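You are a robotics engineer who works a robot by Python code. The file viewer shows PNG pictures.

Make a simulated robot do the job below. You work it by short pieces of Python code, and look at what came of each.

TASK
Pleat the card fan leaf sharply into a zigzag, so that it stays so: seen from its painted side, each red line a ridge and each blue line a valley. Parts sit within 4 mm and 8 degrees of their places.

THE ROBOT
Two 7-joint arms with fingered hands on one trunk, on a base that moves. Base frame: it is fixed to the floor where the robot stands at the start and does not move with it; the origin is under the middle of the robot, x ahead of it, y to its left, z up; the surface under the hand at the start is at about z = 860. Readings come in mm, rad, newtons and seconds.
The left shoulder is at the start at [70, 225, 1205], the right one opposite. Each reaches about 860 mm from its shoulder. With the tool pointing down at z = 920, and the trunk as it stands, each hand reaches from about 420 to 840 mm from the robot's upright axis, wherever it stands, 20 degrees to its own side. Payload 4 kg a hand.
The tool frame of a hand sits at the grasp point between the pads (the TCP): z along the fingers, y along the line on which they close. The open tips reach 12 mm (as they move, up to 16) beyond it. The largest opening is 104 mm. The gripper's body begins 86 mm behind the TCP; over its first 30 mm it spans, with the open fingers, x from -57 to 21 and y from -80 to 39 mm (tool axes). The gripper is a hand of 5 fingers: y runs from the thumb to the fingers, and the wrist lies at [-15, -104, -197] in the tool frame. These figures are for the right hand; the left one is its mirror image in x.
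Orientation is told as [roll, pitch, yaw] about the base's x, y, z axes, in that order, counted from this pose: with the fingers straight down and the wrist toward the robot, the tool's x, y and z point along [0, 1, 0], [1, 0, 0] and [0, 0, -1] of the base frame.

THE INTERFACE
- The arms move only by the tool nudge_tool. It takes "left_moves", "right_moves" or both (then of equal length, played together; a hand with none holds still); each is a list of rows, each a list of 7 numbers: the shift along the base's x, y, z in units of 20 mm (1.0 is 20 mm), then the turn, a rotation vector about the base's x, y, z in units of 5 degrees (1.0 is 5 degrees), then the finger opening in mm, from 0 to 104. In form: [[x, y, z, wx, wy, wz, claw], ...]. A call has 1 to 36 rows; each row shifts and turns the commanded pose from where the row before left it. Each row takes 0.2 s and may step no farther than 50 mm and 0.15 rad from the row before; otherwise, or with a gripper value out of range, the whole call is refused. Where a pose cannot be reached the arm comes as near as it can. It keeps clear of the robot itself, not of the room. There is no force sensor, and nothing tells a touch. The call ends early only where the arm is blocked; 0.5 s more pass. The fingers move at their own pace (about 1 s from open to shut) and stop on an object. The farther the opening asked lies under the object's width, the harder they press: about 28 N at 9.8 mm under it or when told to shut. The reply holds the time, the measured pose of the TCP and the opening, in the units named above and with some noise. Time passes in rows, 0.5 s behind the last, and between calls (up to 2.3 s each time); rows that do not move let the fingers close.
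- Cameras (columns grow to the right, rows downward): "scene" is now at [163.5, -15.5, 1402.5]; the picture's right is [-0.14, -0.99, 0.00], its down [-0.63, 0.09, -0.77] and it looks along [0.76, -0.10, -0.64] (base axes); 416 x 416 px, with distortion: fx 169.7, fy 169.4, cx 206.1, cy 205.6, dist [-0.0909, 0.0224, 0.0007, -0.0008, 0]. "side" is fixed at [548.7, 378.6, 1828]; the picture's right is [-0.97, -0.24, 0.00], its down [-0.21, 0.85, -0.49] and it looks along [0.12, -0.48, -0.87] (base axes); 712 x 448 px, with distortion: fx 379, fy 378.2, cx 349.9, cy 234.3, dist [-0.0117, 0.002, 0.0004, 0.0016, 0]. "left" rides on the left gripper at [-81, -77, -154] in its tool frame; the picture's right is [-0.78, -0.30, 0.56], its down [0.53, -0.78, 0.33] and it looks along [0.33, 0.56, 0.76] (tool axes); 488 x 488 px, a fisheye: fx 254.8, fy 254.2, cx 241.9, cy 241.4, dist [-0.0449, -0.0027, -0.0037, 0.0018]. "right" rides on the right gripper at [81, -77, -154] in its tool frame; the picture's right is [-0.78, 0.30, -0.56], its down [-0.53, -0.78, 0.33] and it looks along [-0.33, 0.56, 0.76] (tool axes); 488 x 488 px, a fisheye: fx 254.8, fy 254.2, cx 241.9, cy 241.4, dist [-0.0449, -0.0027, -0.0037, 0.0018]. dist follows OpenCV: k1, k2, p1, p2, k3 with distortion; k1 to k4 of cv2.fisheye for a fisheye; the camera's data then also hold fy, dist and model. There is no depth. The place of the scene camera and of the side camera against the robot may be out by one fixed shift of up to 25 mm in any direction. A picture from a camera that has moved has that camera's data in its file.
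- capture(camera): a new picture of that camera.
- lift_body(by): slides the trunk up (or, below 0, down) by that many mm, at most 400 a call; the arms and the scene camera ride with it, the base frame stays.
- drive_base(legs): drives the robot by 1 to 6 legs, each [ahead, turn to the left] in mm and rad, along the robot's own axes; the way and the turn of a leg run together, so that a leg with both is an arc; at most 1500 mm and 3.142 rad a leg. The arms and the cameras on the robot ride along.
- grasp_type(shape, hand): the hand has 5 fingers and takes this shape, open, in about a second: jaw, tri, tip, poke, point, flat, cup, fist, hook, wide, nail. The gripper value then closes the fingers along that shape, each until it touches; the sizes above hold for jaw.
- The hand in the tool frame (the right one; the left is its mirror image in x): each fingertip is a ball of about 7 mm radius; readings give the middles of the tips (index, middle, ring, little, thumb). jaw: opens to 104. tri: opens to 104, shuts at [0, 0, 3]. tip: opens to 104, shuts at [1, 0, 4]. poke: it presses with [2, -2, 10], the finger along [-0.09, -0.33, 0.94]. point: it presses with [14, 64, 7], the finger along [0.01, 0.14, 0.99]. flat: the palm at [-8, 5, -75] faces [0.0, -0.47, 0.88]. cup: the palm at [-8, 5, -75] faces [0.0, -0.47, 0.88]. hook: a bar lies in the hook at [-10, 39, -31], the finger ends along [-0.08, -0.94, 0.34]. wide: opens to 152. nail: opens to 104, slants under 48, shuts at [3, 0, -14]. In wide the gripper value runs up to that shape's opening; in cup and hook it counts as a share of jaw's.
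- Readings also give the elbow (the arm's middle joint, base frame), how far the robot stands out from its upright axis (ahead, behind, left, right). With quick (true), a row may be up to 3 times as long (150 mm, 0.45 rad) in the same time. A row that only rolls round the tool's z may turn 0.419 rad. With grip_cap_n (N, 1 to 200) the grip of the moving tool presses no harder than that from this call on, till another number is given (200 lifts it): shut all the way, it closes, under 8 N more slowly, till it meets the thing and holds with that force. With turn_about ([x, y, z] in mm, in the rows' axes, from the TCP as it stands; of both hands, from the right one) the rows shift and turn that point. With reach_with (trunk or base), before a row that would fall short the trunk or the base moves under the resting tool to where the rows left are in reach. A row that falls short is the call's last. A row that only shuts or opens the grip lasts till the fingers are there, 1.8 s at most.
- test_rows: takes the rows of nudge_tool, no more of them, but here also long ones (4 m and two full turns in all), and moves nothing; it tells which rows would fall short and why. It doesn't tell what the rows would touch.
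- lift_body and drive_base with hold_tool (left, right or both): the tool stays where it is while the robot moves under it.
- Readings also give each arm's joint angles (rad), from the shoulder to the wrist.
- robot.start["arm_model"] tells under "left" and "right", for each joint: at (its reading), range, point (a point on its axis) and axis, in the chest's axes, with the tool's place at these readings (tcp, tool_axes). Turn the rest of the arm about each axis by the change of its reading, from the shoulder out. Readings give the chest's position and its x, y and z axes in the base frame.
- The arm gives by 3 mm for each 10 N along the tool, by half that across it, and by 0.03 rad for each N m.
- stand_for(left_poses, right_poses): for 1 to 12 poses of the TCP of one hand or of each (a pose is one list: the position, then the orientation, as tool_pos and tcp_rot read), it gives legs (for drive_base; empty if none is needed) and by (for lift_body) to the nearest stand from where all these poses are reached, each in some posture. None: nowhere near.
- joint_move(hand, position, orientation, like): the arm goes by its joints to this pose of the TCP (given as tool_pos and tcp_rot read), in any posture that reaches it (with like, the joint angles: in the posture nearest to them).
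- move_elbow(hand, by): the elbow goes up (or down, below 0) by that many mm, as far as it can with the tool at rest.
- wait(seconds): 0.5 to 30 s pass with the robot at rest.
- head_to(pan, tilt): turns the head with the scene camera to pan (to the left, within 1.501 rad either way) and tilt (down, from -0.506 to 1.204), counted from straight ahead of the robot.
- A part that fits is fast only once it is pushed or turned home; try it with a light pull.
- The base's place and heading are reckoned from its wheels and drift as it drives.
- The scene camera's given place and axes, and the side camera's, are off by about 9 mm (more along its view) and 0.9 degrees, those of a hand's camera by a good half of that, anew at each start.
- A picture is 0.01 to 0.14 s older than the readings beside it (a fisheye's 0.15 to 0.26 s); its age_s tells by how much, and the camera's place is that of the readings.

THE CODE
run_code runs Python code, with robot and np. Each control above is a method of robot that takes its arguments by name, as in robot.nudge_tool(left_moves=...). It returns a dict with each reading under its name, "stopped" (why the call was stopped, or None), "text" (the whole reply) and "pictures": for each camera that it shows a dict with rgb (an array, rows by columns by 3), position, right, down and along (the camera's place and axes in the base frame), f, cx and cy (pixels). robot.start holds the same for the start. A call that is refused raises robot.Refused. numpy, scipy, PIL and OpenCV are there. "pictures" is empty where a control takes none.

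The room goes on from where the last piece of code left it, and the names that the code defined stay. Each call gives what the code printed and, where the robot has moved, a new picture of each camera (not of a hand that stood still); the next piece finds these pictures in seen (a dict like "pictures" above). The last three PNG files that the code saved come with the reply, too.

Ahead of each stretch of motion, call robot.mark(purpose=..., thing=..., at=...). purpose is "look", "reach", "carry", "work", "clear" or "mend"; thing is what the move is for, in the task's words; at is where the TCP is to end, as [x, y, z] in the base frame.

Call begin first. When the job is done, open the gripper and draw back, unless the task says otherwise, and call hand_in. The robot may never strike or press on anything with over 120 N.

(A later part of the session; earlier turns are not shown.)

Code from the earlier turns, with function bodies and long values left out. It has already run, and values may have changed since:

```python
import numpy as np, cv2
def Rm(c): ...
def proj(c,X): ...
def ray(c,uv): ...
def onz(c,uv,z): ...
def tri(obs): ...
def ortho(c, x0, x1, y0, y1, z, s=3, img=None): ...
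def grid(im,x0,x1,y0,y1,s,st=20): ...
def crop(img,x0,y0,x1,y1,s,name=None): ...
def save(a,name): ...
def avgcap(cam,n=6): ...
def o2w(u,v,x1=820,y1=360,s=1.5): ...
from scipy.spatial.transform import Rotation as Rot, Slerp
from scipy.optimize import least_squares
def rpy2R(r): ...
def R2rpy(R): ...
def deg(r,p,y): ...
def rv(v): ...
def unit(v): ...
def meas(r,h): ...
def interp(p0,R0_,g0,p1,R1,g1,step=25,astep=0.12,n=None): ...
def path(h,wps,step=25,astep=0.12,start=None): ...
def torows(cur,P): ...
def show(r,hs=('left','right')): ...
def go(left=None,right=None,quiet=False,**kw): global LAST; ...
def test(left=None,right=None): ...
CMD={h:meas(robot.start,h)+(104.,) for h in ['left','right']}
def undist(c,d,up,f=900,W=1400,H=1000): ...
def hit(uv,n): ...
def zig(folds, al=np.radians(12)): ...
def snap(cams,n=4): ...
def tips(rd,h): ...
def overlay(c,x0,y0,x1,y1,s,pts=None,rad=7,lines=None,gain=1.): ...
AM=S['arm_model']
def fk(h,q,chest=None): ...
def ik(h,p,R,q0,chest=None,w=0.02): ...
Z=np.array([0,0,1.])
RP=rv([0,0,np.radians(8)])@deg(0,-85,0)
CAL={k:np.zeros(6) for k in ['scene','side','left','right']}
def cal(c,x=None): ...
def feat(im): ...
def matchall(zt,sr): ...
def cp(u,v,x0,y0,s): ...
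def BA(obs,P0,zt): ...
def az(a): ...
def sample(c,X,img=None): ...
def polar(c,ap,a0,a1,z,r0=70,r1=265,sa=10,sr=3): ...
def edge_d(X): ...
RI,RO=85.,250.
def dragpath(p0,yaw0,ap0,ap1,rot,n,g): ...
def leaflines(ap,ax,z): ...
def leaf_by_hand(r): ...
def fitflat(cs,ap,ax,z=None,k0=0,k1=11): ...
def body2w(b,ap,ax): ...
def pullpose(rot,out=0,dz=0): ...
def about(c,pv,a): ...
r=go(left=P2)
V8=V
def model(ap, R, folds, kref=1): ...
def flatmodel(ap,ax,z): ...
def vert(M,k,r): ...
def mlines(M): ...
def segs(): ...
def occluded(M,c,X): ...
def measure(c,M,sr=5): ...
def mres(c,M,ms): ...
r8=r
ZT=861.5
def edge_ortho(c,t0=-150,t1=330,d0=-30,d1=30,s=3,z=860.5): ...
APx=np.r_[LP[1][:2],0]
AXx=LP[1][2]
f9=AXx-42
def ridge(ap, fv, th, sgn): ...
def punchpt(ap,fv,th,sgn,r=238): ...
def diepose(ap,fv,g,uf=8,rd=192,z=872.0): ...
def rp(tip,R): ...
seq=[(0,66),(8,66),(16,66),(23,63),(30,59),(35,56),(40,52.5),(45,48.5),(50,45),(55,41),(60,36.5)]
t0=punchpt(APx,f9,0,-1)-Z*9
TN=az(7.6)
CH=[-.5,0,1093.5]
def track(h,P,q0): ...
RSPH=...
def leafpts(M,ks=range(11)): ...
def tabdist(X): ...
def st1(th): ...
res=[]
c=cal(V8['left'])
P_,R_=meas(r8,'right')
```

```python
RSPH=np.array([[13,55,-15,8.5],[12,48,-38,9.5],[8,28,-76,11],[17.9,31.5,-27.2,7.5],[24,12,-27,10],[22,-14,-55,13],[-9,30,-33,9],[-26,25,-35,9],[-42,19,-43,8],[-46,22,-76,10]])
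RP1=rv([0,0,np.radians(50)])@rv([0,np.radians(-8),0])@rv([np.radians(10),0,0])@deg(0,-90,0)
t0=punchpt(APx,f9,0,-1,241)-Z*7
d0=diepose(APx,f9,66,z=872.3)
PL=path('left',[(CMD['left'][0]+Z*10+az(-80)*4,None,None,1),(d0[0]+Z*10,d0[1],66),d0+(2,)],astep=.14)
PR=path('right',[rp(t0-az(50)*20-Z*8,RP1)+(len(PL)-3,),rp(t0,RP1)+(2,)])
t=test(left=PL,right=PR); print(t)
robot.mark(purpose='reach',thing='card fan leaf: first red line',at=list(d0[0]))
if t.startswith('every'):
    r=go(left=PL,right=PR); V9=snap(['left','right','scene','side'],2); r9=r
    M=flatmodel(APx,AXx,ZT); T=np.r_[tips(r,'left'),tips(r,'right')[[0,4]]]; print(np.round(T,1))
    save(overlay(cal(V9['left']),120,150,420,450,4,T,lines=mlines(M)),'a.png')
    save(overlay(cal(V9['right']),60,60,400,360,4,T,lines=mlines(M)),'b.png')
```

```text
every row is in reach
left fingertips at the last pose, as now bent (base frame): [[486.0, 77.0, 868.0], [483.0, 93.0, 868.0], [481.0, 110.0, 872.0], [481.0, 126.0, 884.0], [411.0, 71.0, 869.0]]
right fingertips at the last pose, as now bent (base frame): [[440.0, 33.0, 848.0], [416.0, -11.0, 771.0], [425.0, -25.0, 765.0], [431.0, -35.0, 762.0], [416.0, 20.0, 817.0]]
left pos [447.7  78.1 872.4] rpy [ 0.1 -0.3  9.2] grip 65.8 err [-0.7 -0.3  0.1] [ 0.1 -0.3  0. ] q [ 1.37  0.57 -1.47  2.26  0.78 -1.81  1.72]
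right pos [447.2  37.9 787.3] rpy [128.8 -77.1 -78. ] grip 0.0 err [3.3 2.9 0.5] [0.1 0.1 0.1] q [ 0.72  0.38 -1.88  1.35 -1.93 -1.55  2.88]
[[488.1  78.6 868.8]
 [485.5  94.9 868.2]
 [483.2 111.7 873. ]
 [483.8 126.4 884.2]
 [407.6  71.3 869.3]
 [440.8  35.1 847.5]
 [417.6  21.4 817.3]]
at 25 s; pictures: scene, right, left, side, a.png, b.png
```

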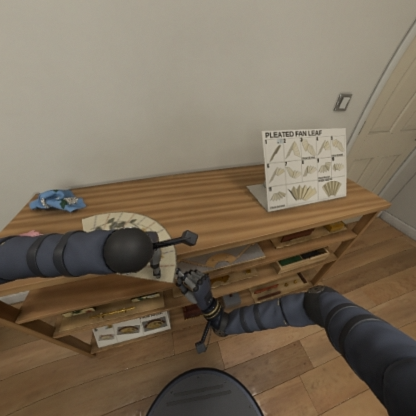

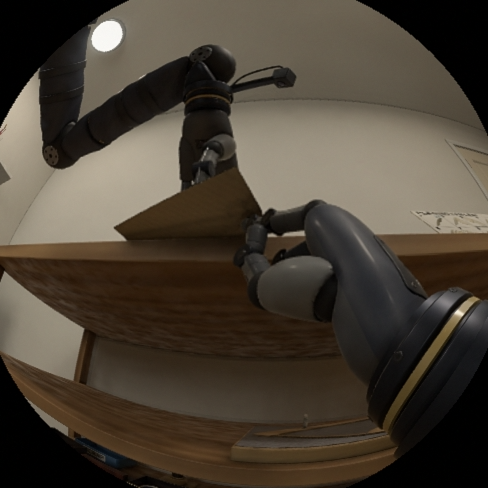

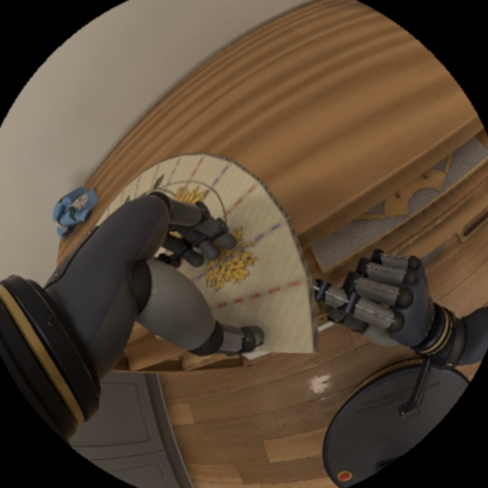

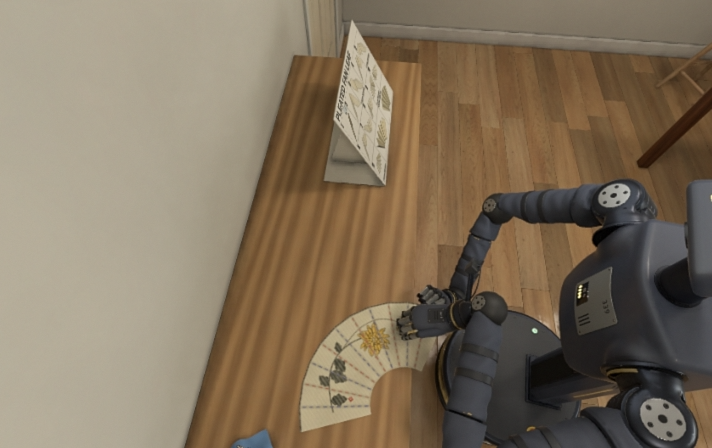

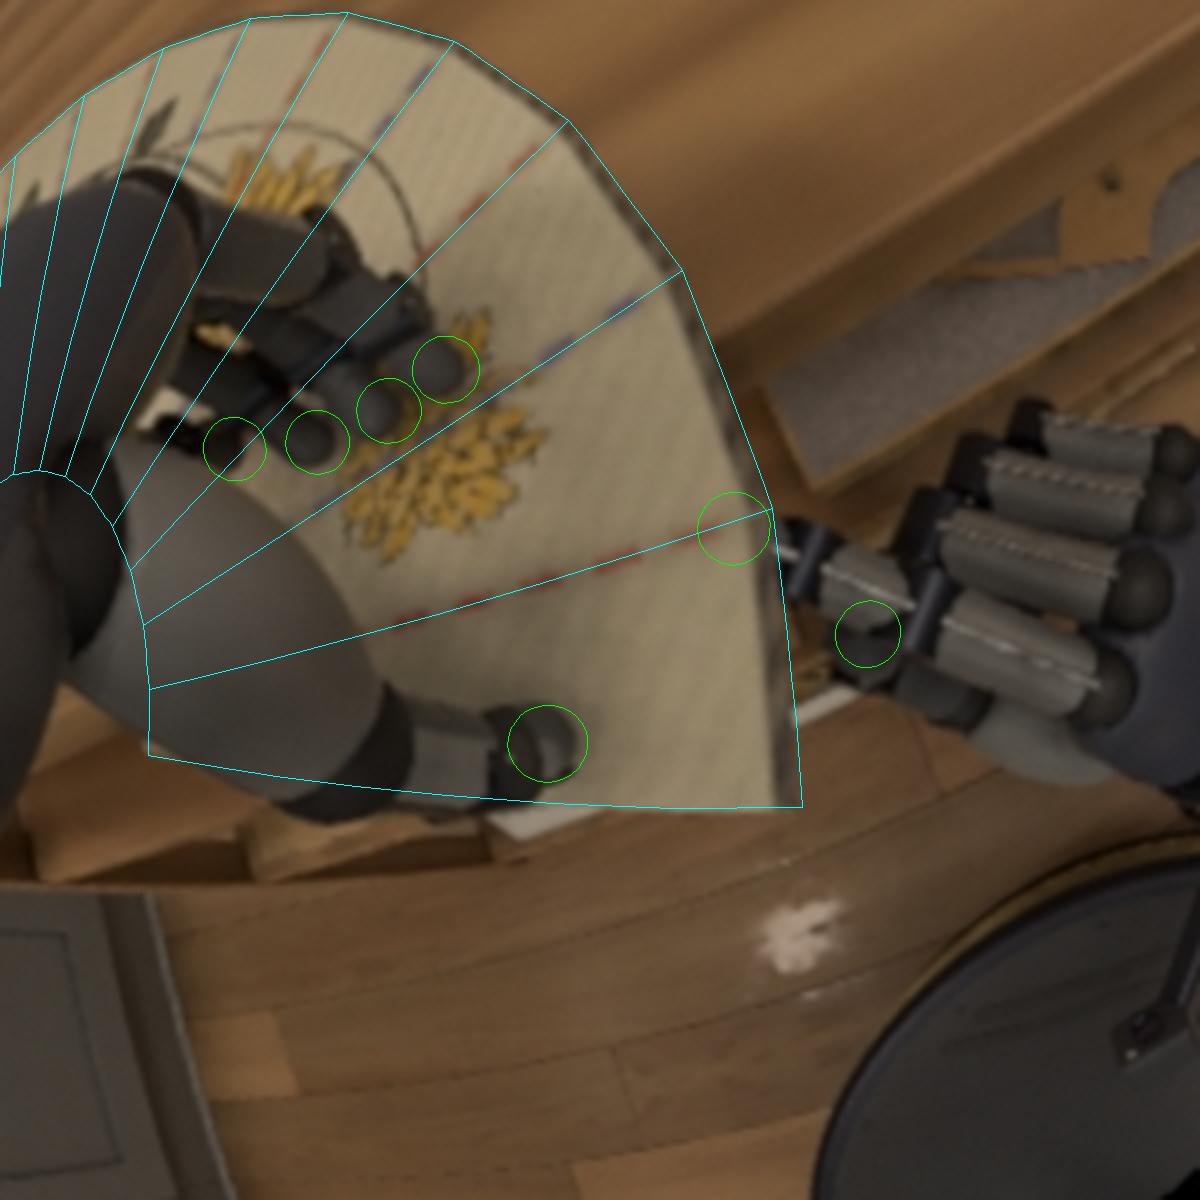

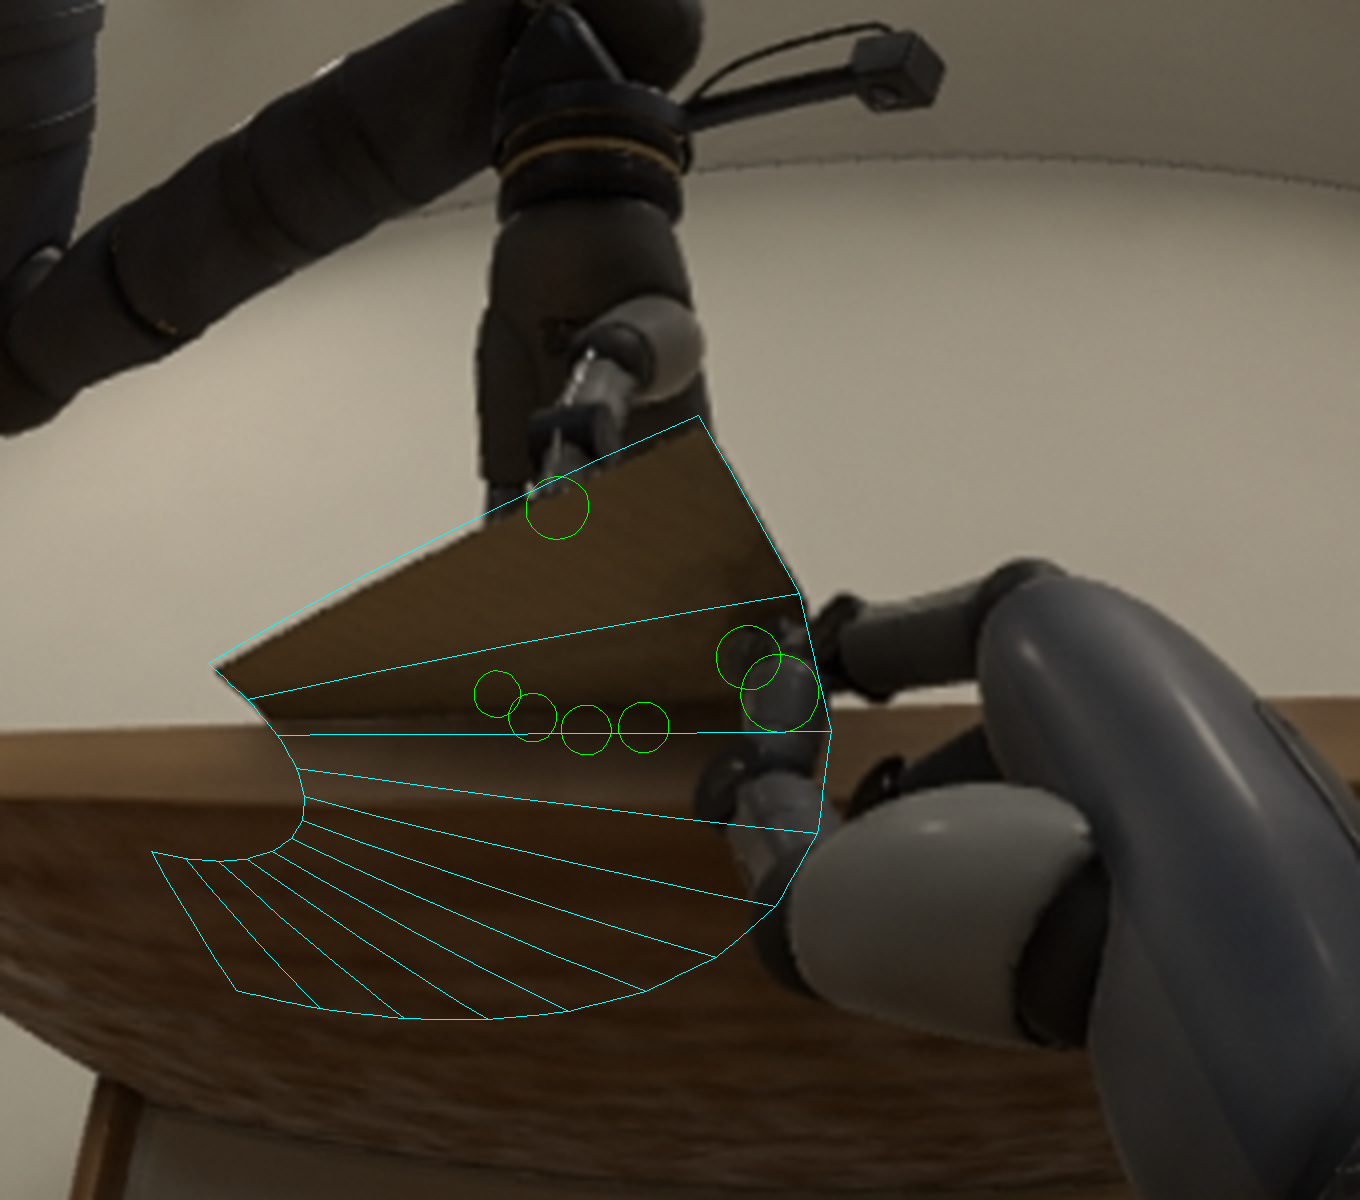

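```python
CMD['right']=(CMD['right'][0]+[2.2,1.8,.8],CMD['right'][1],0.)
seq=[(0,66),(8,66),(16,66),(23,63),(30,59),(35,55.5),(40,52),(45,48.5)]
PL=[diepose(APx,f9,g,z=871.3) for th,g in seq]
PR=[rp(punchpt(APx,f9,th,-1,241)+TN*(th/45*1.5),RP1) for th,g in seq]
robot.mark(purpose='work',thing='card fan leaf: raise the first ridge',at=list(PR[-1][0]))
r=go(left=PL,right=PR); V10=snap(['left','right','scene','side'],2)
M=st1(45); T=np.r_[tips(r,'left'),tips(r,'right')[[0,4]]]; print(np.round(T,1))
save(overlay(cal(V10['left']),120,150,420,450,4,T,lines=mlines(M)),'a.png')
save(overlay(cal(V10['right']),60,60,400,360,4,T,lines=mlines(M)),'b.png')
```

```text
left pos [455.4  78.9 872.6] rpy [-0.1 -0.4  9.2] grip 49.4 err [-1.6 -0.9  1.3] [ 0.  -0.4  0. ] q [ 1.37  0.57 -1.46  2.23  0.78 -1.79  1.7 ]
right pos [460.5  34.1 825.5] rpy [128.5 -76.9 -77.7] grip 95.9 err [ 0.6 -1.9 -0.9] [0.2 0.2 0.1] q [ 0.78  0.44 -1.85  1.48 -1.9  -1.48  2.84]
[[486.9  77.7 868.7]
 [484.4  95.5 869.4]
 [482.9 110.7 872.5]
 [482.5 126.6 884.4]
 [420.9  74.6 870.3]
 [452.9  28.2 887.4]
 [431.3  18.6 855.5]]
at 27 s; pictures: scene, right, left, side, a.png, b.png
```

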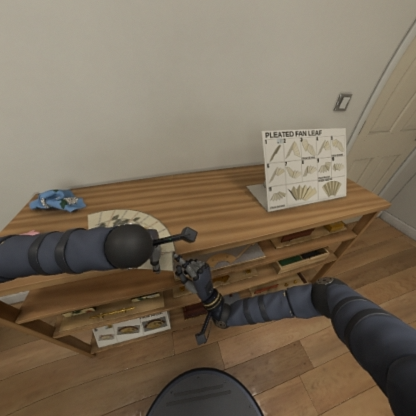

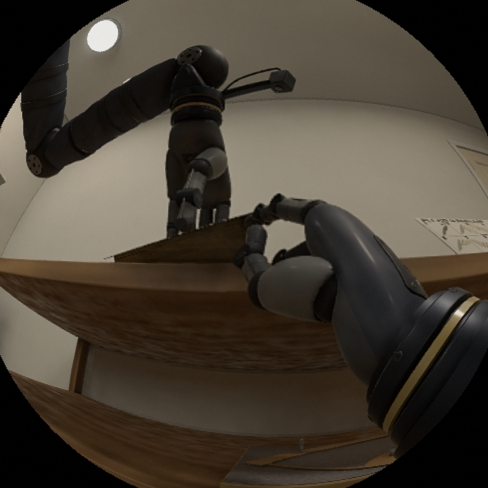

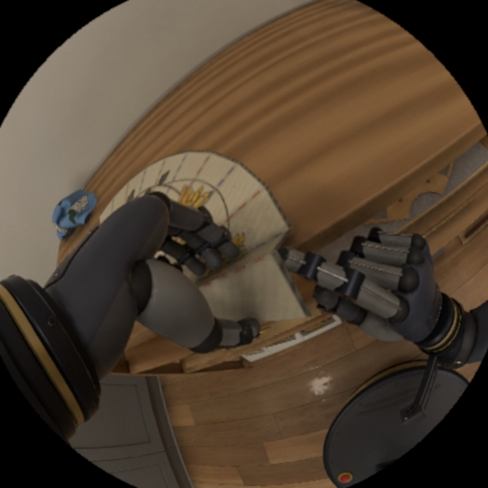

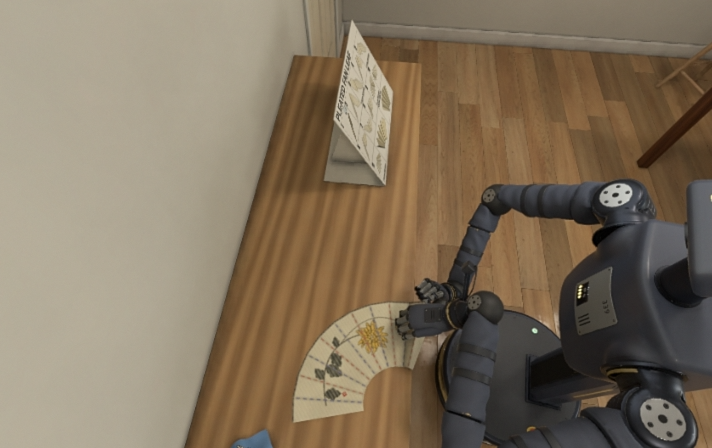

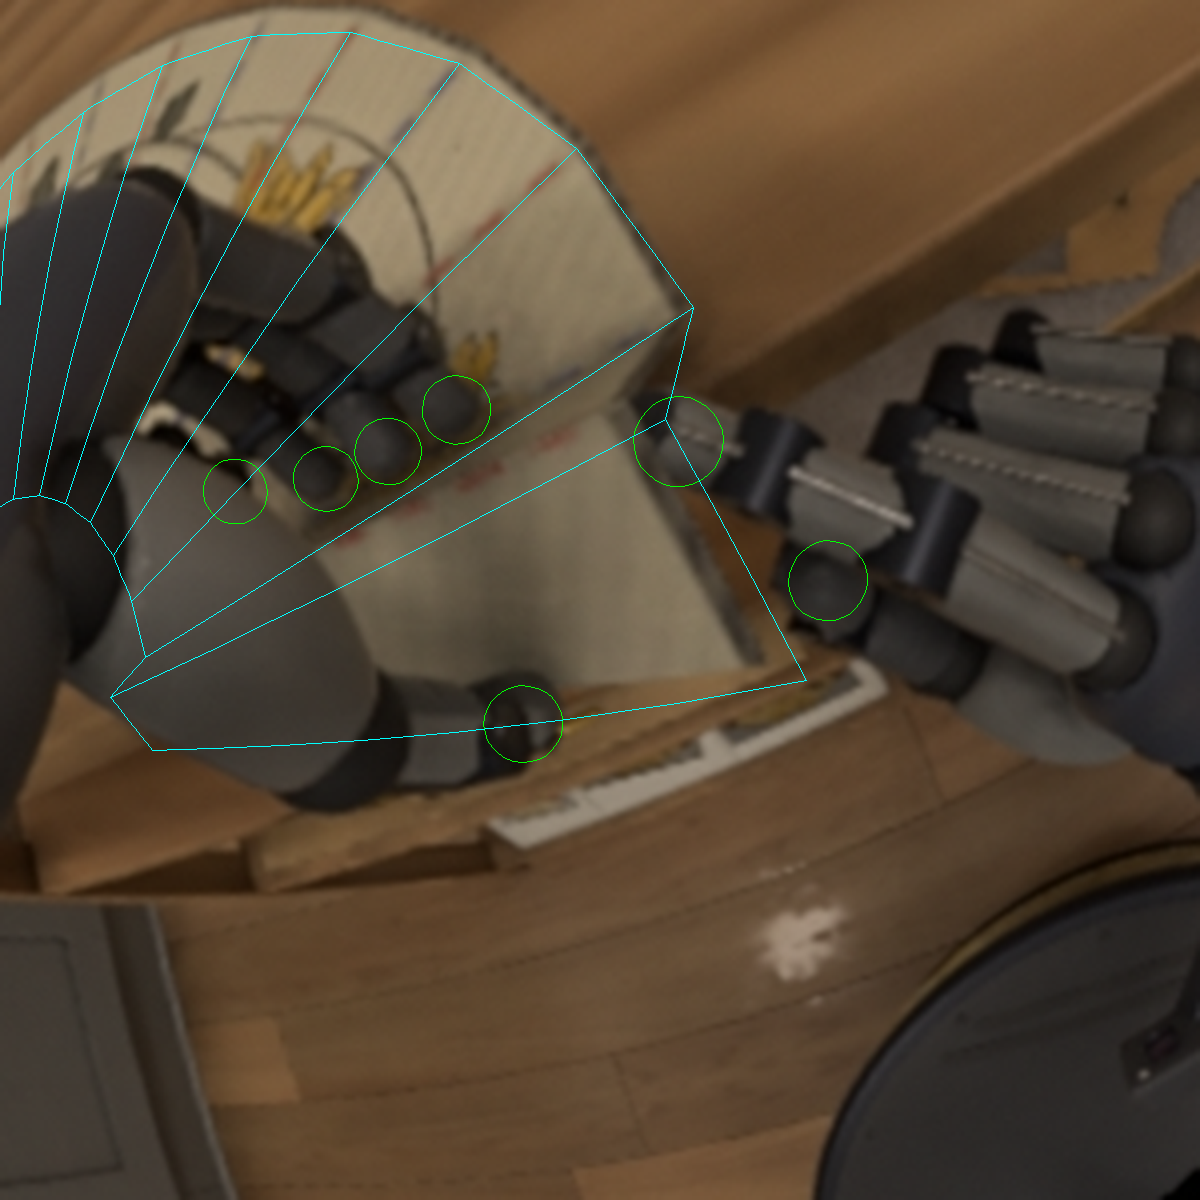

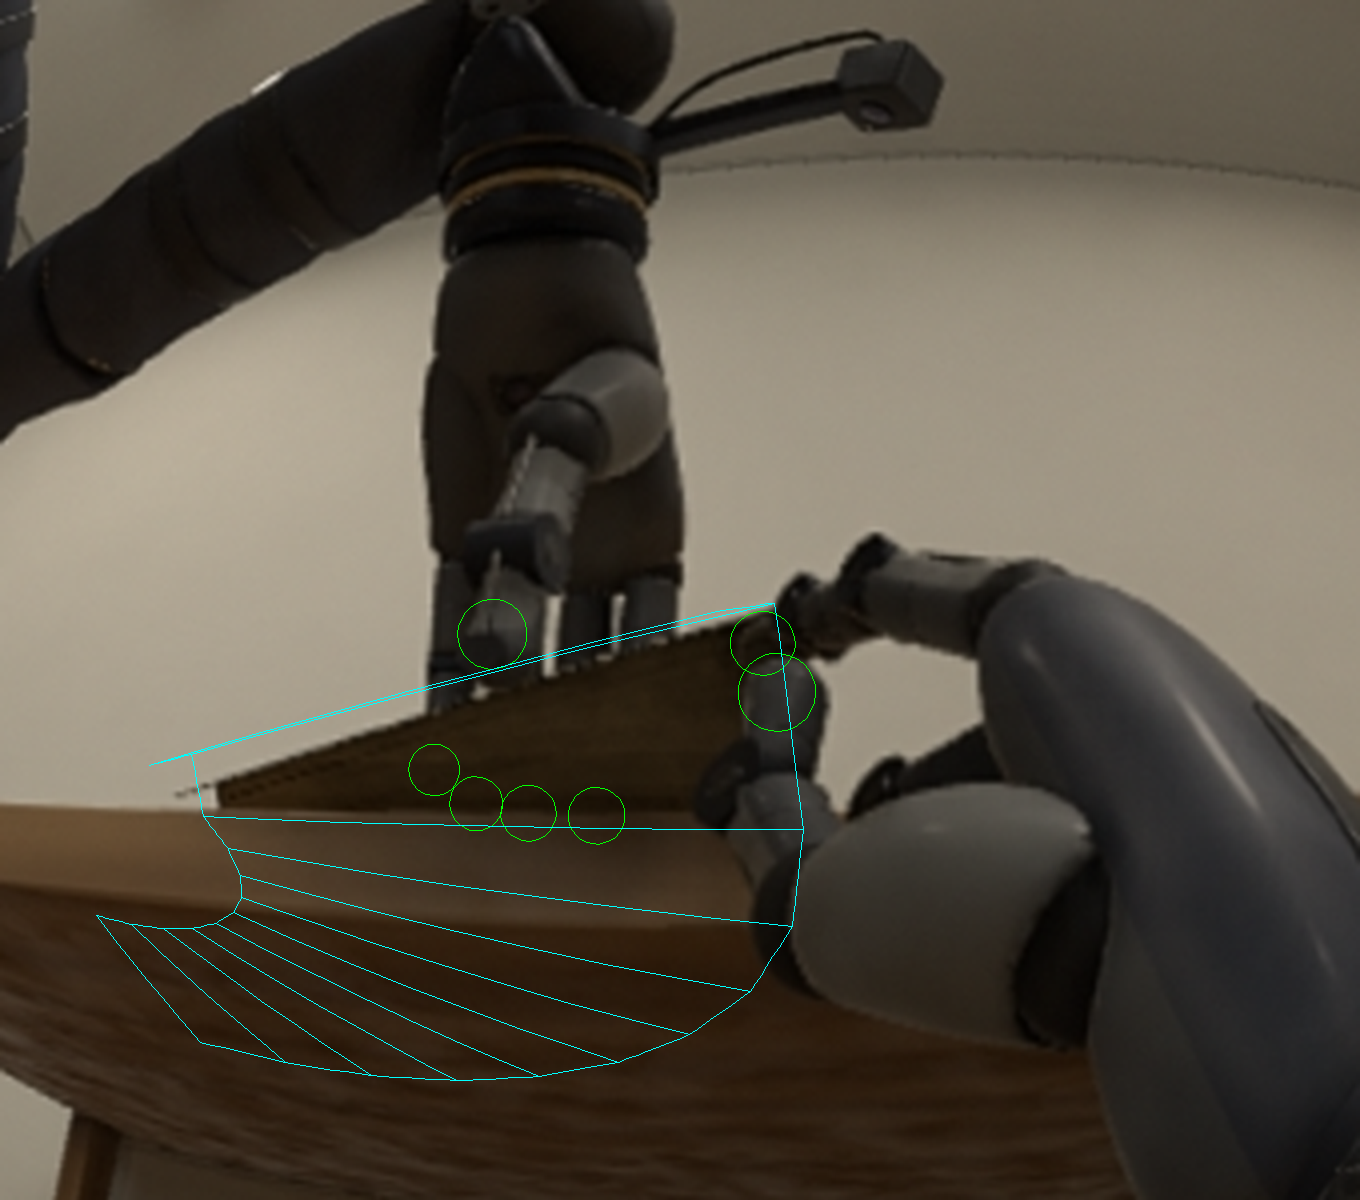

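```python
lib4=r'''
class St:
    def __init__(s,ap,R,fo,kref=1): s.ap=np.array(ap,float); s.R=np.array(R); s.fo=np.array(fo,float); s.kref=kref
    def M(s): return model(s.ap,s.R,s.fo,s.kref)
    def add(s,x): return St(s.ap+x[:3],rv(np.radians(x[3:6]))@s.R,s.fo+x[6:16],s.kref)
    def reref(s,k):
        M=s.M(); e=M[1][k-1]; n=M[2][k-1]; return St(s.ap,np.stack([e,np.cross(n,e),n],1),s.fo,k)
    def info(s):
        M=s.M(); E=M[1]
        print('apex',np.round(s.ap,1),'edge_d',round(float(edge_d(s.ap)),1),'folds',np.round(s.fo,1))
        print(' azim',np.round(np.degrees(np.arctan2(E[:,1],E[:,0])),1)); print(' z_out',np.round(s.ap[2]+E[:,2]*RO-ZT,1)); print(' z_in',np.round(s.ap[2]+E[:,2]*RI-ZT,1)); print(' d_out',np.round(edge_d(s.ap+E*RO),1))
def fit(s0,cs,pts=(),sig=None,ontab=(),srs=(6,4,3),auto=True,types='oifc',keep=None,verbose=True):
    # pts: (cam index, k, r, uv)
    sig=np.r_[20,20,5,5,5,10,[20]*10] if sig is None else np.array(sig,float)
    x=np.zeros(16+6*len(cs))
    ds=np.concatenate([[.3]*3+[.03]*3 if c['name']=='side' else [.9,.9,.9,.15,.15,.15] for c in cs])
    for sr in ([None] if len(pts) else [])+(list(srs) if auto else []):
        M=s0.add(x).M(); MS=[[] if sr is None else [m for m in measure(cal(c,CAL[c['name']]+x[16+6*i:22+6*i]),M,sr) if m[5] in types and (keep is None or keep(i,m))] for i,c in enumerate(cs)]
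        def f(x):
            M=s0.add(x).M(); C=[cal(c,CAL[c['name']]+x[16+6*i:22+6*i]) for i,c in enumerate(cs)]
            out=[mres(C[i],M,MS[i])/.7 for i in range(len(cs))]+[(proj(C[i],vert(M,k,r_))-uv)/.5 for i,k,r_,uv in pts]
            out+=[[(vert(M,k,r_)[2]-ZT)/.7 for k in ontab for r_ in (RI,RO)]]
            e=np.concatenate(out); e=np.sign(e)*np.sqrt(2*2.25*(np.sqrt(1+e*e/2.25)-1)+1e-12)
            return np.r_[e,x[:16]/sig,x[16:]/ds]
        o=least_squares(f,x,x_scale='jac',max_nfev=40,diff_step=None); x=o.x
    s=s0.add(x); s.MS=MS; s.C=[cal(c,CAL[c['name']]+x[16+6*i:22+6*i]) for i,c in enumerate(cs)]
    if verbose:
        sd=np.sqrt(np.diag(np.linalg.inv(o.jac.T@o.jac))); s.info(); print(' sd folds',np.round(sd[6:16],1),'rms',round(float(np.sqrt(np.mean(o.fun**2))),2),[len(m) for m in MS])
        if len(pts): print(' pt res',np.round([np.linalg.norm(proj(s.C[i],vert(s.M(),k,r_))-uv) for i,k,r_,uv in pts],1))
    return s
def vislines(c,M):
    out=[]
    for L in mlines(M):
        L=np.array(L); X=np.concatenate([np.linspace(L[i],L[i+1],12 if len(L)>2 else 30) for i in range(len(L)-1)]); oc=occluded(M,c,X)
        out+=[[X[i],X[i+1]] for i in range(len(X)-1) if not(oc[i] or oc[i+1]) and i%2==0]
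    return out
def view(c,M,box,s,pts=None,gain=1.2): return overlay(c,*box,s,pts,lines=vislines(c,M),gain=gain)
def autobox(c,M,pad=15):
    uv=proj(c,np.array([vert(M,k,r_) for k in range(12) for r_ in (RI,RO)])); H,W=c['rgb'].shape[:2]
    return (int(max(0,uv[:,0].min()-pad)),int(max(0,uv[:,1].min()-pad)),int(min(W,uv[:,0].max()+pad)),int(min(H,uv[:,1].max()+pad)))
def hcat(ims):
    H=max(i.shape[0] for i in ims); return np.hstack([np.pad(i,((0,H-i.shape[0]),(0,4),(0,0))) for i in ims])
'''
open('lib4.py','w').write(lib4); exec(lib4)
fo=np.zeros(10); fo[8]=-45; fo[9]=88
s=St([APx[0]+12,APx[1],ZT],rv([0,0,np.radians(AXx+66-3)]),fo)
cs=[V10['left'],V10['right'],V10['side']]
pts=[(0,9,RO,cp(683,325,120,150,4)),(0,10,RO,cp(632,391,120,150,4)),(0,11,RO,cp(766,665,120,150,4)),(1,11,RI,cp(176,795,60,60,4)),(1,10,RI,cp(217,783,60,60,4)),(2,0,RO,np.array([294,421.5])),(2,0,RI,np.array([363,411]))]
s=fit(s,cs,pts,sig=[20,20,2,1,1,10]+[1]*8+[20,20],ontab=(0,4,8),keep=lambda i,m:i!=1 and m[0][0]<9)
save(hcat([view(s.C[0],s.M(),(120,150,420,400),4,T),view(s.C[1],s.M(),(80,150,300,300),3,T)]),'a.png')
M=s.M(); print('thumb in P11',[(T[4]-M[0])@v for v in (M[1][10],unit(np.cross(M[1][10],M[2][10])),M[2][10])],'P11 slope',np.degrees(np.arccos(M[2][10][2])))
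print('fingers from c9',[(t-M[0])@az(np.degrees(np.arctan2(M[1][9][1],M[1][9][0]))+90) for t in T[:4]])
```

```text
apex [466.  275.3 861.5] edge_d 26.5 folds [  0.1   0.2  -0.1  -0.3  -0.1   0.3   1.3   1.6 -56.9  96.6]
 azim [  22.9   10.9   -1.1  -13.1  -25.1  -37.1  -49.1  -61.1  -73.1  -85.1  -92.2 -100.9]
 z_out [ 0.2  0.3  0.4  0.2  0.2  0.4  0.7  0.6 -0.7 -3.3 38.8  2.9]
 z_in [ 0.1  0.1  0.1  0.1  0.1  0.1  0.2  0.2 -0.2 -1.1 13.2  1. ]
 d_out [267.6 276.1 273.6 260.4 236.9 204.2 163.8 117.4  67.   14.9 -15.4 -52.9]
 sd folds [0.8 0.8 0.8 0.7 0.8 0.8 0.8 0.9 1.2 1. ] rms 0.65 [31, 0, 60]
 pt res [3.5 1.  0.1 0.4 0.  2.1 0.8]
thumb in P11 [np.float64(201.15668427499435), np.float64(42.93662580834679), np.float64(8.980577915004208)] P11 slope 43.781873499013706
fingers from c9 [np.float64(3.8604194422264353), np.float64(2.923599218017093), np.float64(2.6754766289775875), np.float64(3.6173231053388597)]
at 27 s; pictures: a.png
```

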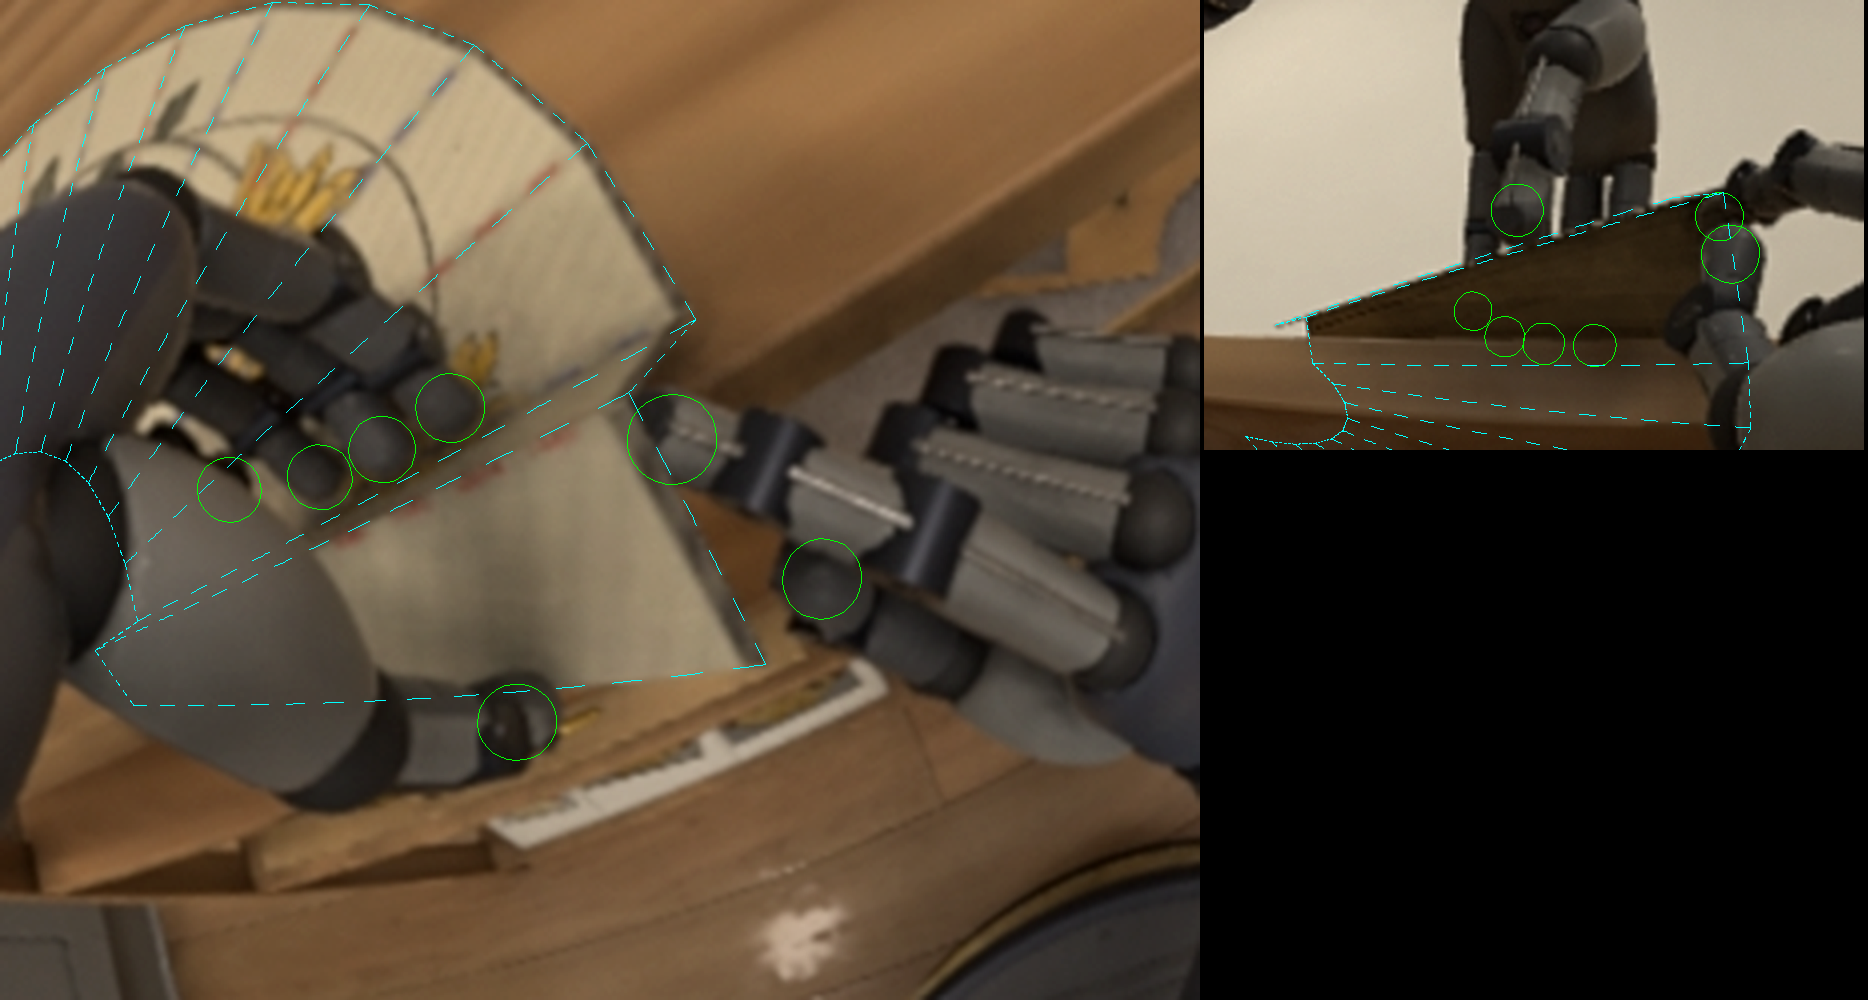

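```python
s10=s; apx=np.r_[s.ap[:2],0]; f9=-85.0
def diepose2(ap,fv,g,uf=7,rd=192,zf=868.0,tilt=0):
    # fingers' middle at (rd,uf,zf); tilt>0 lifts the thumb
    R=rv([0,0,np.radians(fv+90)])@deg(0,tilt,0); F=np.r_[ap[:2],zf]+az(fv)*rd+az(fv+90)*uf
    return F-R@np.array([0,7+g/2,4.]),R,g
F=CMD['left'][0]+CMD['left'][1]@np.array([0,7+48.5/2,4]); print((F-apx)@az(f9),(F-apx)@az(f9+90),F[2])
rd=(F-apx)@az(f9)
steps=[(44,4,868,2),(39,5,868.5,4),(34,5.5,869,5),(28,6,869.5,5),(22,6.5,869.5,5),(16,7,869.5,4),(10,7.5,869.5,2),(4,7.5,869.5,0),(0,7.5,869.5,0),(0,7.5,869.5,0)]
PL=[diepose2(apx,f9,g,uf,rd,zf,tl) for g,uf,zf,tl in steps]
c0=CMD['right']; PR=[c0,(c0[0]+az(-100)*5,c0[1],0)]+path('right',[(c0[0]+az(-110)*22-Z*4,c0[1],0,2),rp([395,-25,840],RP)+(6,)],start=(c0[0]+az(-100)*5,c0[1],0))
print(test(left=PL,right=PR))
robot.mark(purpose='work',thing='card fan leaf: pinch the first ridge sharp',at=list(PL[-1][0]))
r=go(left=PL,right=PR); V11=snap(['left','right','scene','side'],2); T=tips(r,'left'); print(np.round(T,1))
crop(V11['left']['rgb'],120,150,380,380,5,'a.png')
```

```text
191.76890930771475 5.174653204706643 867.3
every row is in reach
left fingertips at the last pose, as now bent (base frame): [[516.0, 80.0, 869.0], [512.0, 97.0, 869.0], [513.0, 113.0, 873.0], [513.0, 129.0, 885.0], [447.0, 81.0, 870.0]]
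right fingertips at the last pose, as now bent (base frame): [[392.0, -26.0, 844.0], [334.0, -58.0, 780.0], [330.0, -75.0, 777.0], [327.0, -87.0, 778.0], [364.0, -26.0, 815.0]]
left pos [480.8  81.4 874.6] rpy [0.  0.2 5. ] grip 26.0 err [-2.4 -2.9  1.1] [-0.   0.2 -0. ] q [ 1.39  0.61 -1.46  2.16  0.81 -1.68  1.56]
right pos [387.7 -43.  782.3] rpy [ -1.9 -85.1  10. ] grip 95.9 err [-1.9 -3.4  0.9] [-0.1 -0.1  0.1] q [ 0.45  0.51 -1.78  1.76 -1.76 -1.7   1.93]
[[500.6  78.3 870.1]
 [498.7  94.3 870.6]
 [495.2 109.8 874.8]
 [495.4 125.1 886.2]
 [459.   78.1 871.7]]
at 30 s; pictures: scene, right, left, side, a.png
```

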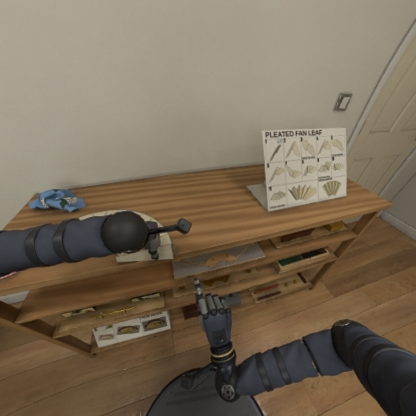

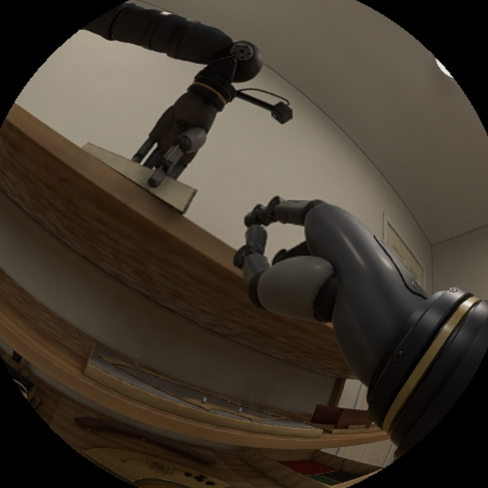

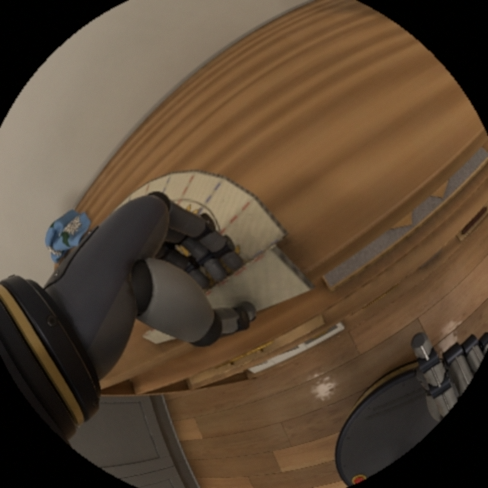

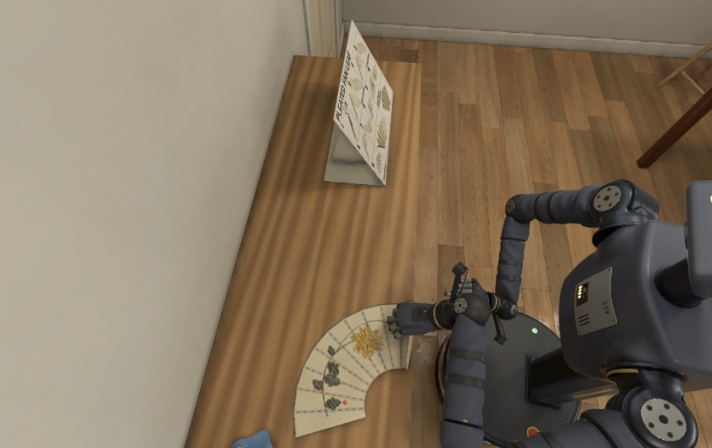

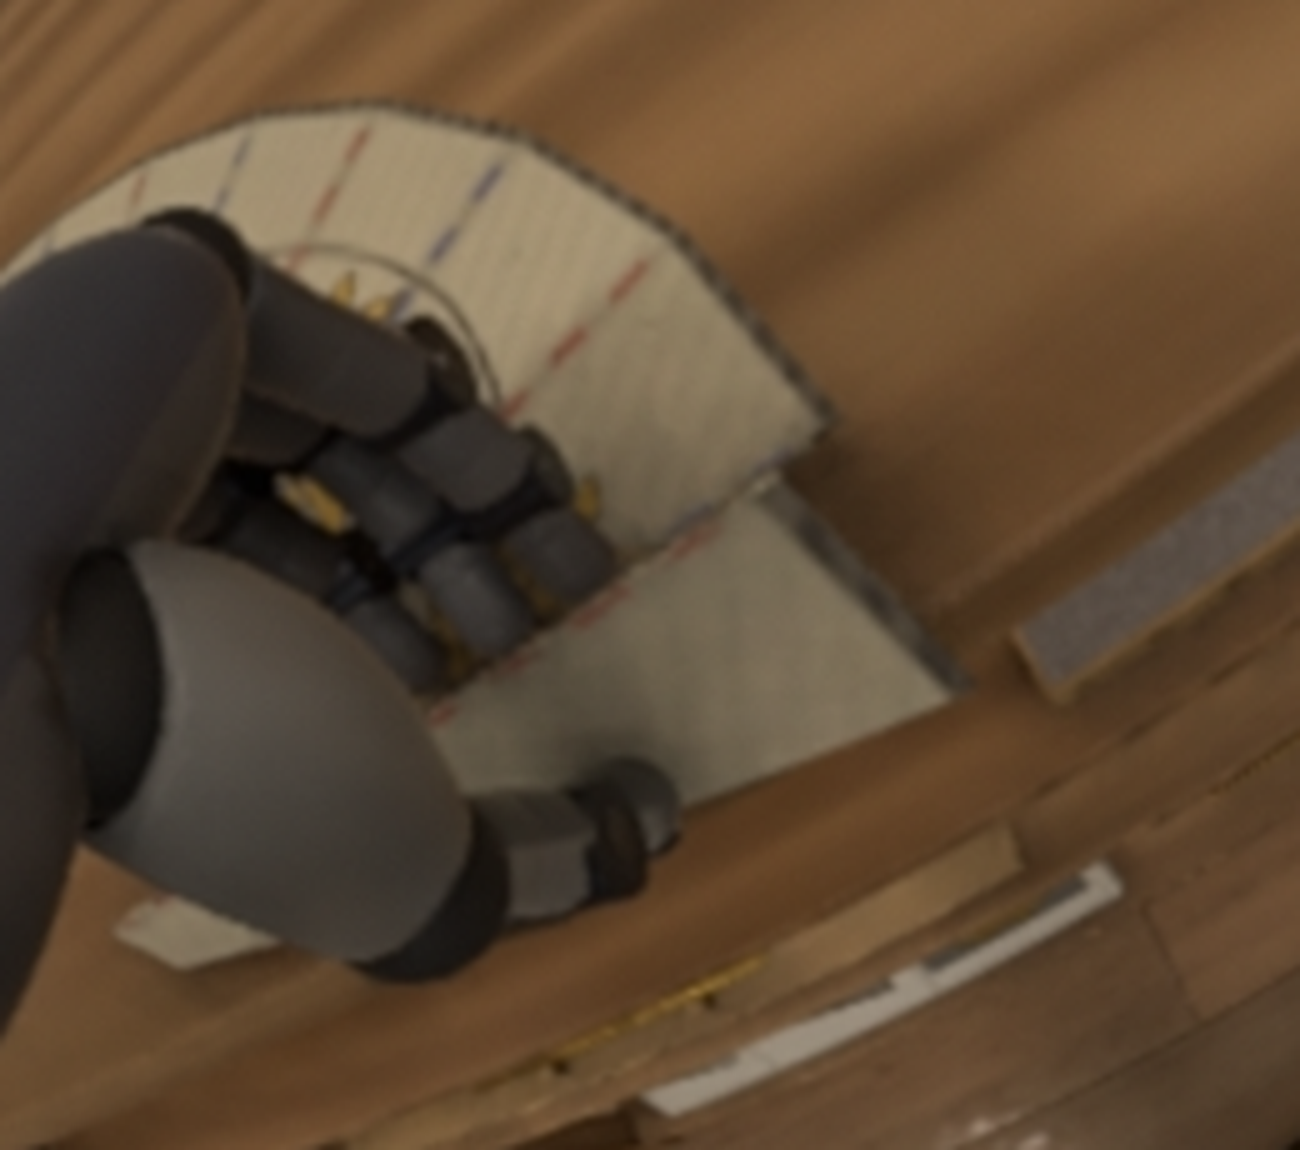

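```python
r11=r; print(r['text'])
fo=np.zeros(10); fo[8]=-68; fo[9]=136
s=St([462,280,ZT],rv([0,0,np.radians(27)]),fo)
cs=[V11['left'],V11['right'],V11['side']]
pts=[(0,9,RO,cp(837,420,120,150,5)),(0,10,RO,cp(778,474,120,150,5)),(0,11,RO,cp(977,686,120,150,5)),(0,11,RI,cp(183,970,120,150,5)),(0,10,RI,cp(115,932,120,150,5)),(2,0,RO,np.array([296,436.5])),(2,0,RI,np.array([365,417.5]))]
s=fit(s,cs,pts,sig=[20,20,4,3,3,10]+[2]*8+[20,20],ontab=(),keep=lambda i,m:i!=1 and m[0][0]<9)
save(hcat([view(s.C[0],s.M(),(120,150,380,380),4,T),view(s.C[1],s.M(),(70,110,220,230),5,T)]),'a.png'); s11=s
```

```text
time_s: 29.9
left_tool_pos: [480.8, 81.4, 874.6]
left_tcp_rot: [0.0, 0.003, 0.087]
left_grip_width: 26.0
left_shape: jaw
left_fingertips: [[-4.8, 19.5, 4.4], [11.3, 19.0, 3.9], [27.0, 16.8, -0.3], [42.3, 18.3, -11.7], [-1.4, -22.0, 3.0]]
left_joint angles: [1.391, 0.607, -1.459, 2.162, 0.806, -1.676, 1.564]
left_elbow: [347.4, 398.8, 1045.1]
right_tool_pos: [387.7, -43.0, 782.3]
right_tcp_rot: [-0.033, -1.485, 0.175]
right_grip_width: 95.9
right_shape: point
right_fingertips: [[13.9, 62.6, -0.3], [-9.5, -7.0, -56.6], [-24.6, -10.7, -63.3], [-36.9, -10.7, -66.5], [18.3, 31.2, -26.1]]
right_joint angles: [0.447, 0.506, -1.778, 1.758, -1.759, -1.695, 1.927]
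right_elbow: [193.9, -367.5, 822.7]
left joints allow a turn about the tool's z of: [4.189, -1.571]
right joints allow a turn about the tool's z of: [1.571, -4.014]
trunk travel left (down, up): [-590.0, 350.0]
robot x, y, heading: [2.2, 0.8, -0.003]
stands out: [538.0, 270.0, 462.0, 436.0]
chest position: [-0.2, 0.6, 1094.3]
chest axes: [[1.0, 0.0, 0.0008], [0.0, 1.0, 0.0], [-0.0008, 0.0, 1.0]]
head pan, tilt: [-0.136, 0.693]
apex [462.4 280.8 869.2] edge_d 23.6 folds [  0.3   1.2   1.    0.3   0.2   0.8   1.2   0.6 -58.4 124.9]
 azim [ 28.5  16.5   4.5  -7.5 -19.5 -31.5 -43.5 -55.5 -67.5 -79.5 -86.1 -90.6]
 z_out [-2.4 -1.4 -0.2  0.2  0.1 -0.   0.  -0.3 -1.4 -2.6 41.3 -7.2]
 z_in [ 4.2  4.6  5.   5.1  5.1  5.1  5.1  5.   4.6  4.2 19.1  2.6]
 d_out [257.  270.5 273.1 264.9 246.1 217.5 180.5 136.6  87.7  36.1   7.8 -11.7]
 sd folds [1.8 1.7 1.6 1.5 1.3 1.3 1.3 1.5 1.3 0.7] rms 0.52 [20, 0, 60]
 pt res [0.6 0.1 0.2 0.2 0.5 1.5 0.7]
at 30 s; pictures: a.png
```

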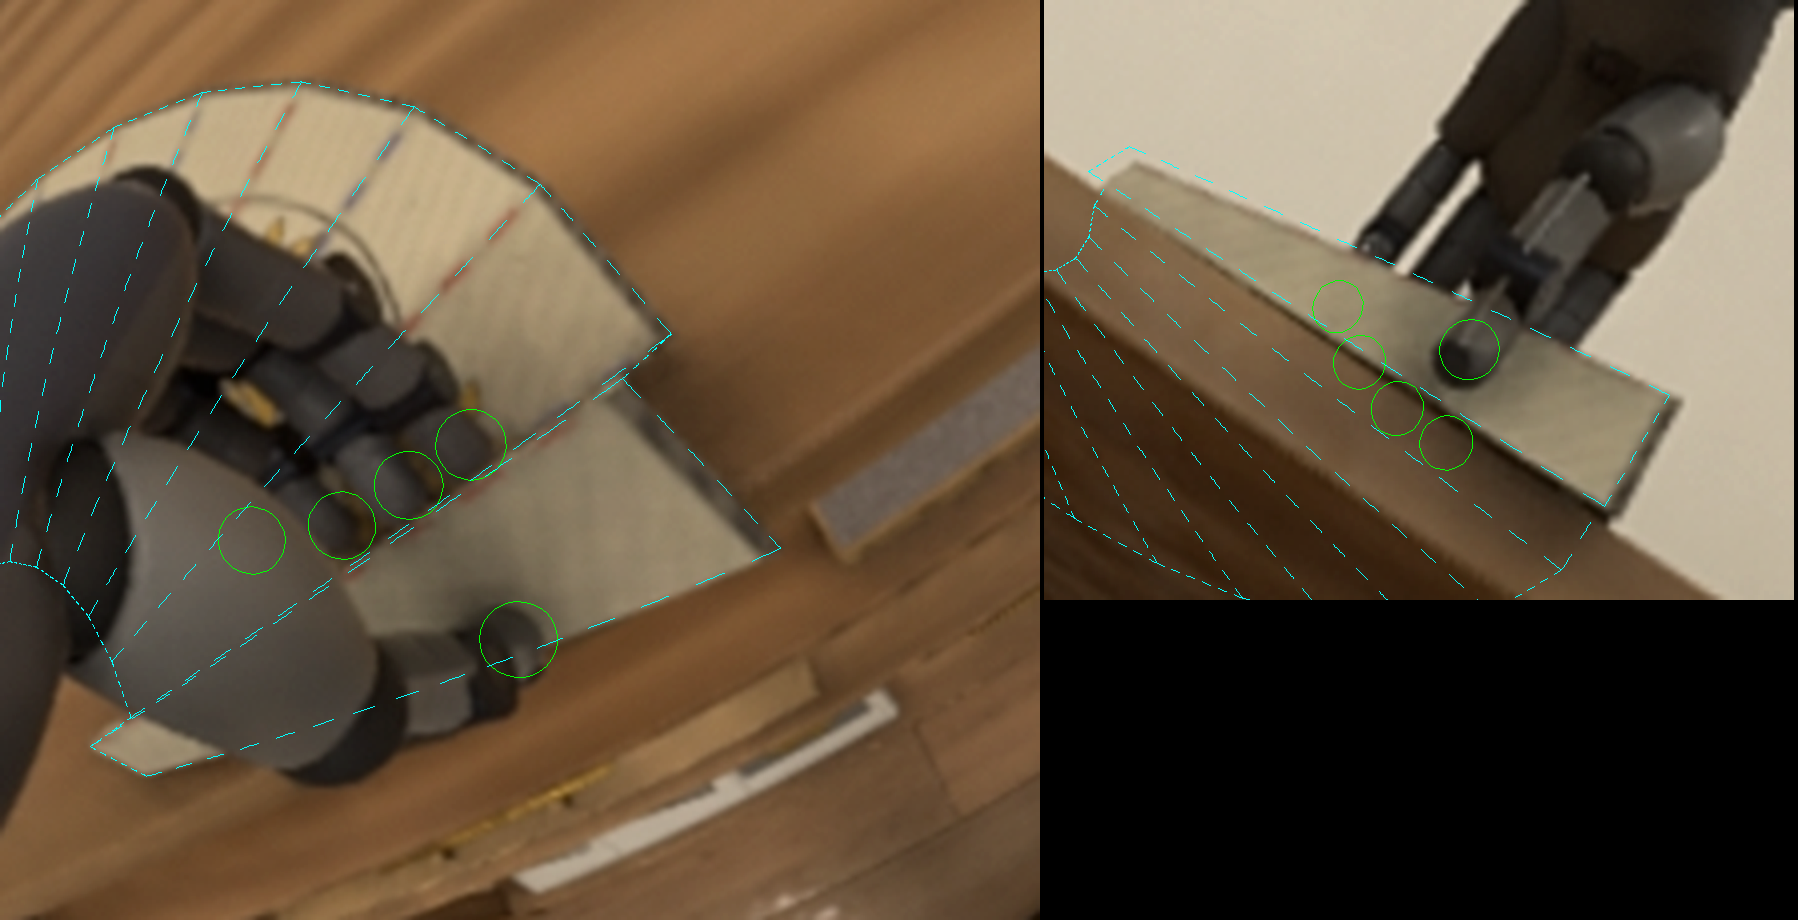

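```python
c0=CMD['left']
robot.mark(purpose='carry',thing='card fan leaf: turn it by the pinched ridge',at=list(c0[0]+Z*11))
r=go(left=path('left',[(c0[0]+Z*11,None,0,3)])); V12=snap(['left','right','side'],2); T=tips(r,'left'); print(np.round(T,1))
save(hcat([crop(V12['left']['rgb'],120,150,380,380,4),crop(V12['right']['rgb'],70,110,220,230,5)]),'a.png')
```

```text
left pos [483.4  83.5 883.5] rpy [0.  0.1 5.1] grip 20.5 err [ 0.2 -0.8 -1. ] [-0.   0.1  0.1] q [ 1.4   0.61 -1.44  2.16  0.83 -1.69  1.56]
[[500.2  79.6 880.2]
 [497.6  95.5 880.8]
 [496.1 111.3 884.2]
 [493.4 127.3 895.8]
 [468.   82.8 881.3]]
at 32 s; pictures: scene, left, side, a.png
```

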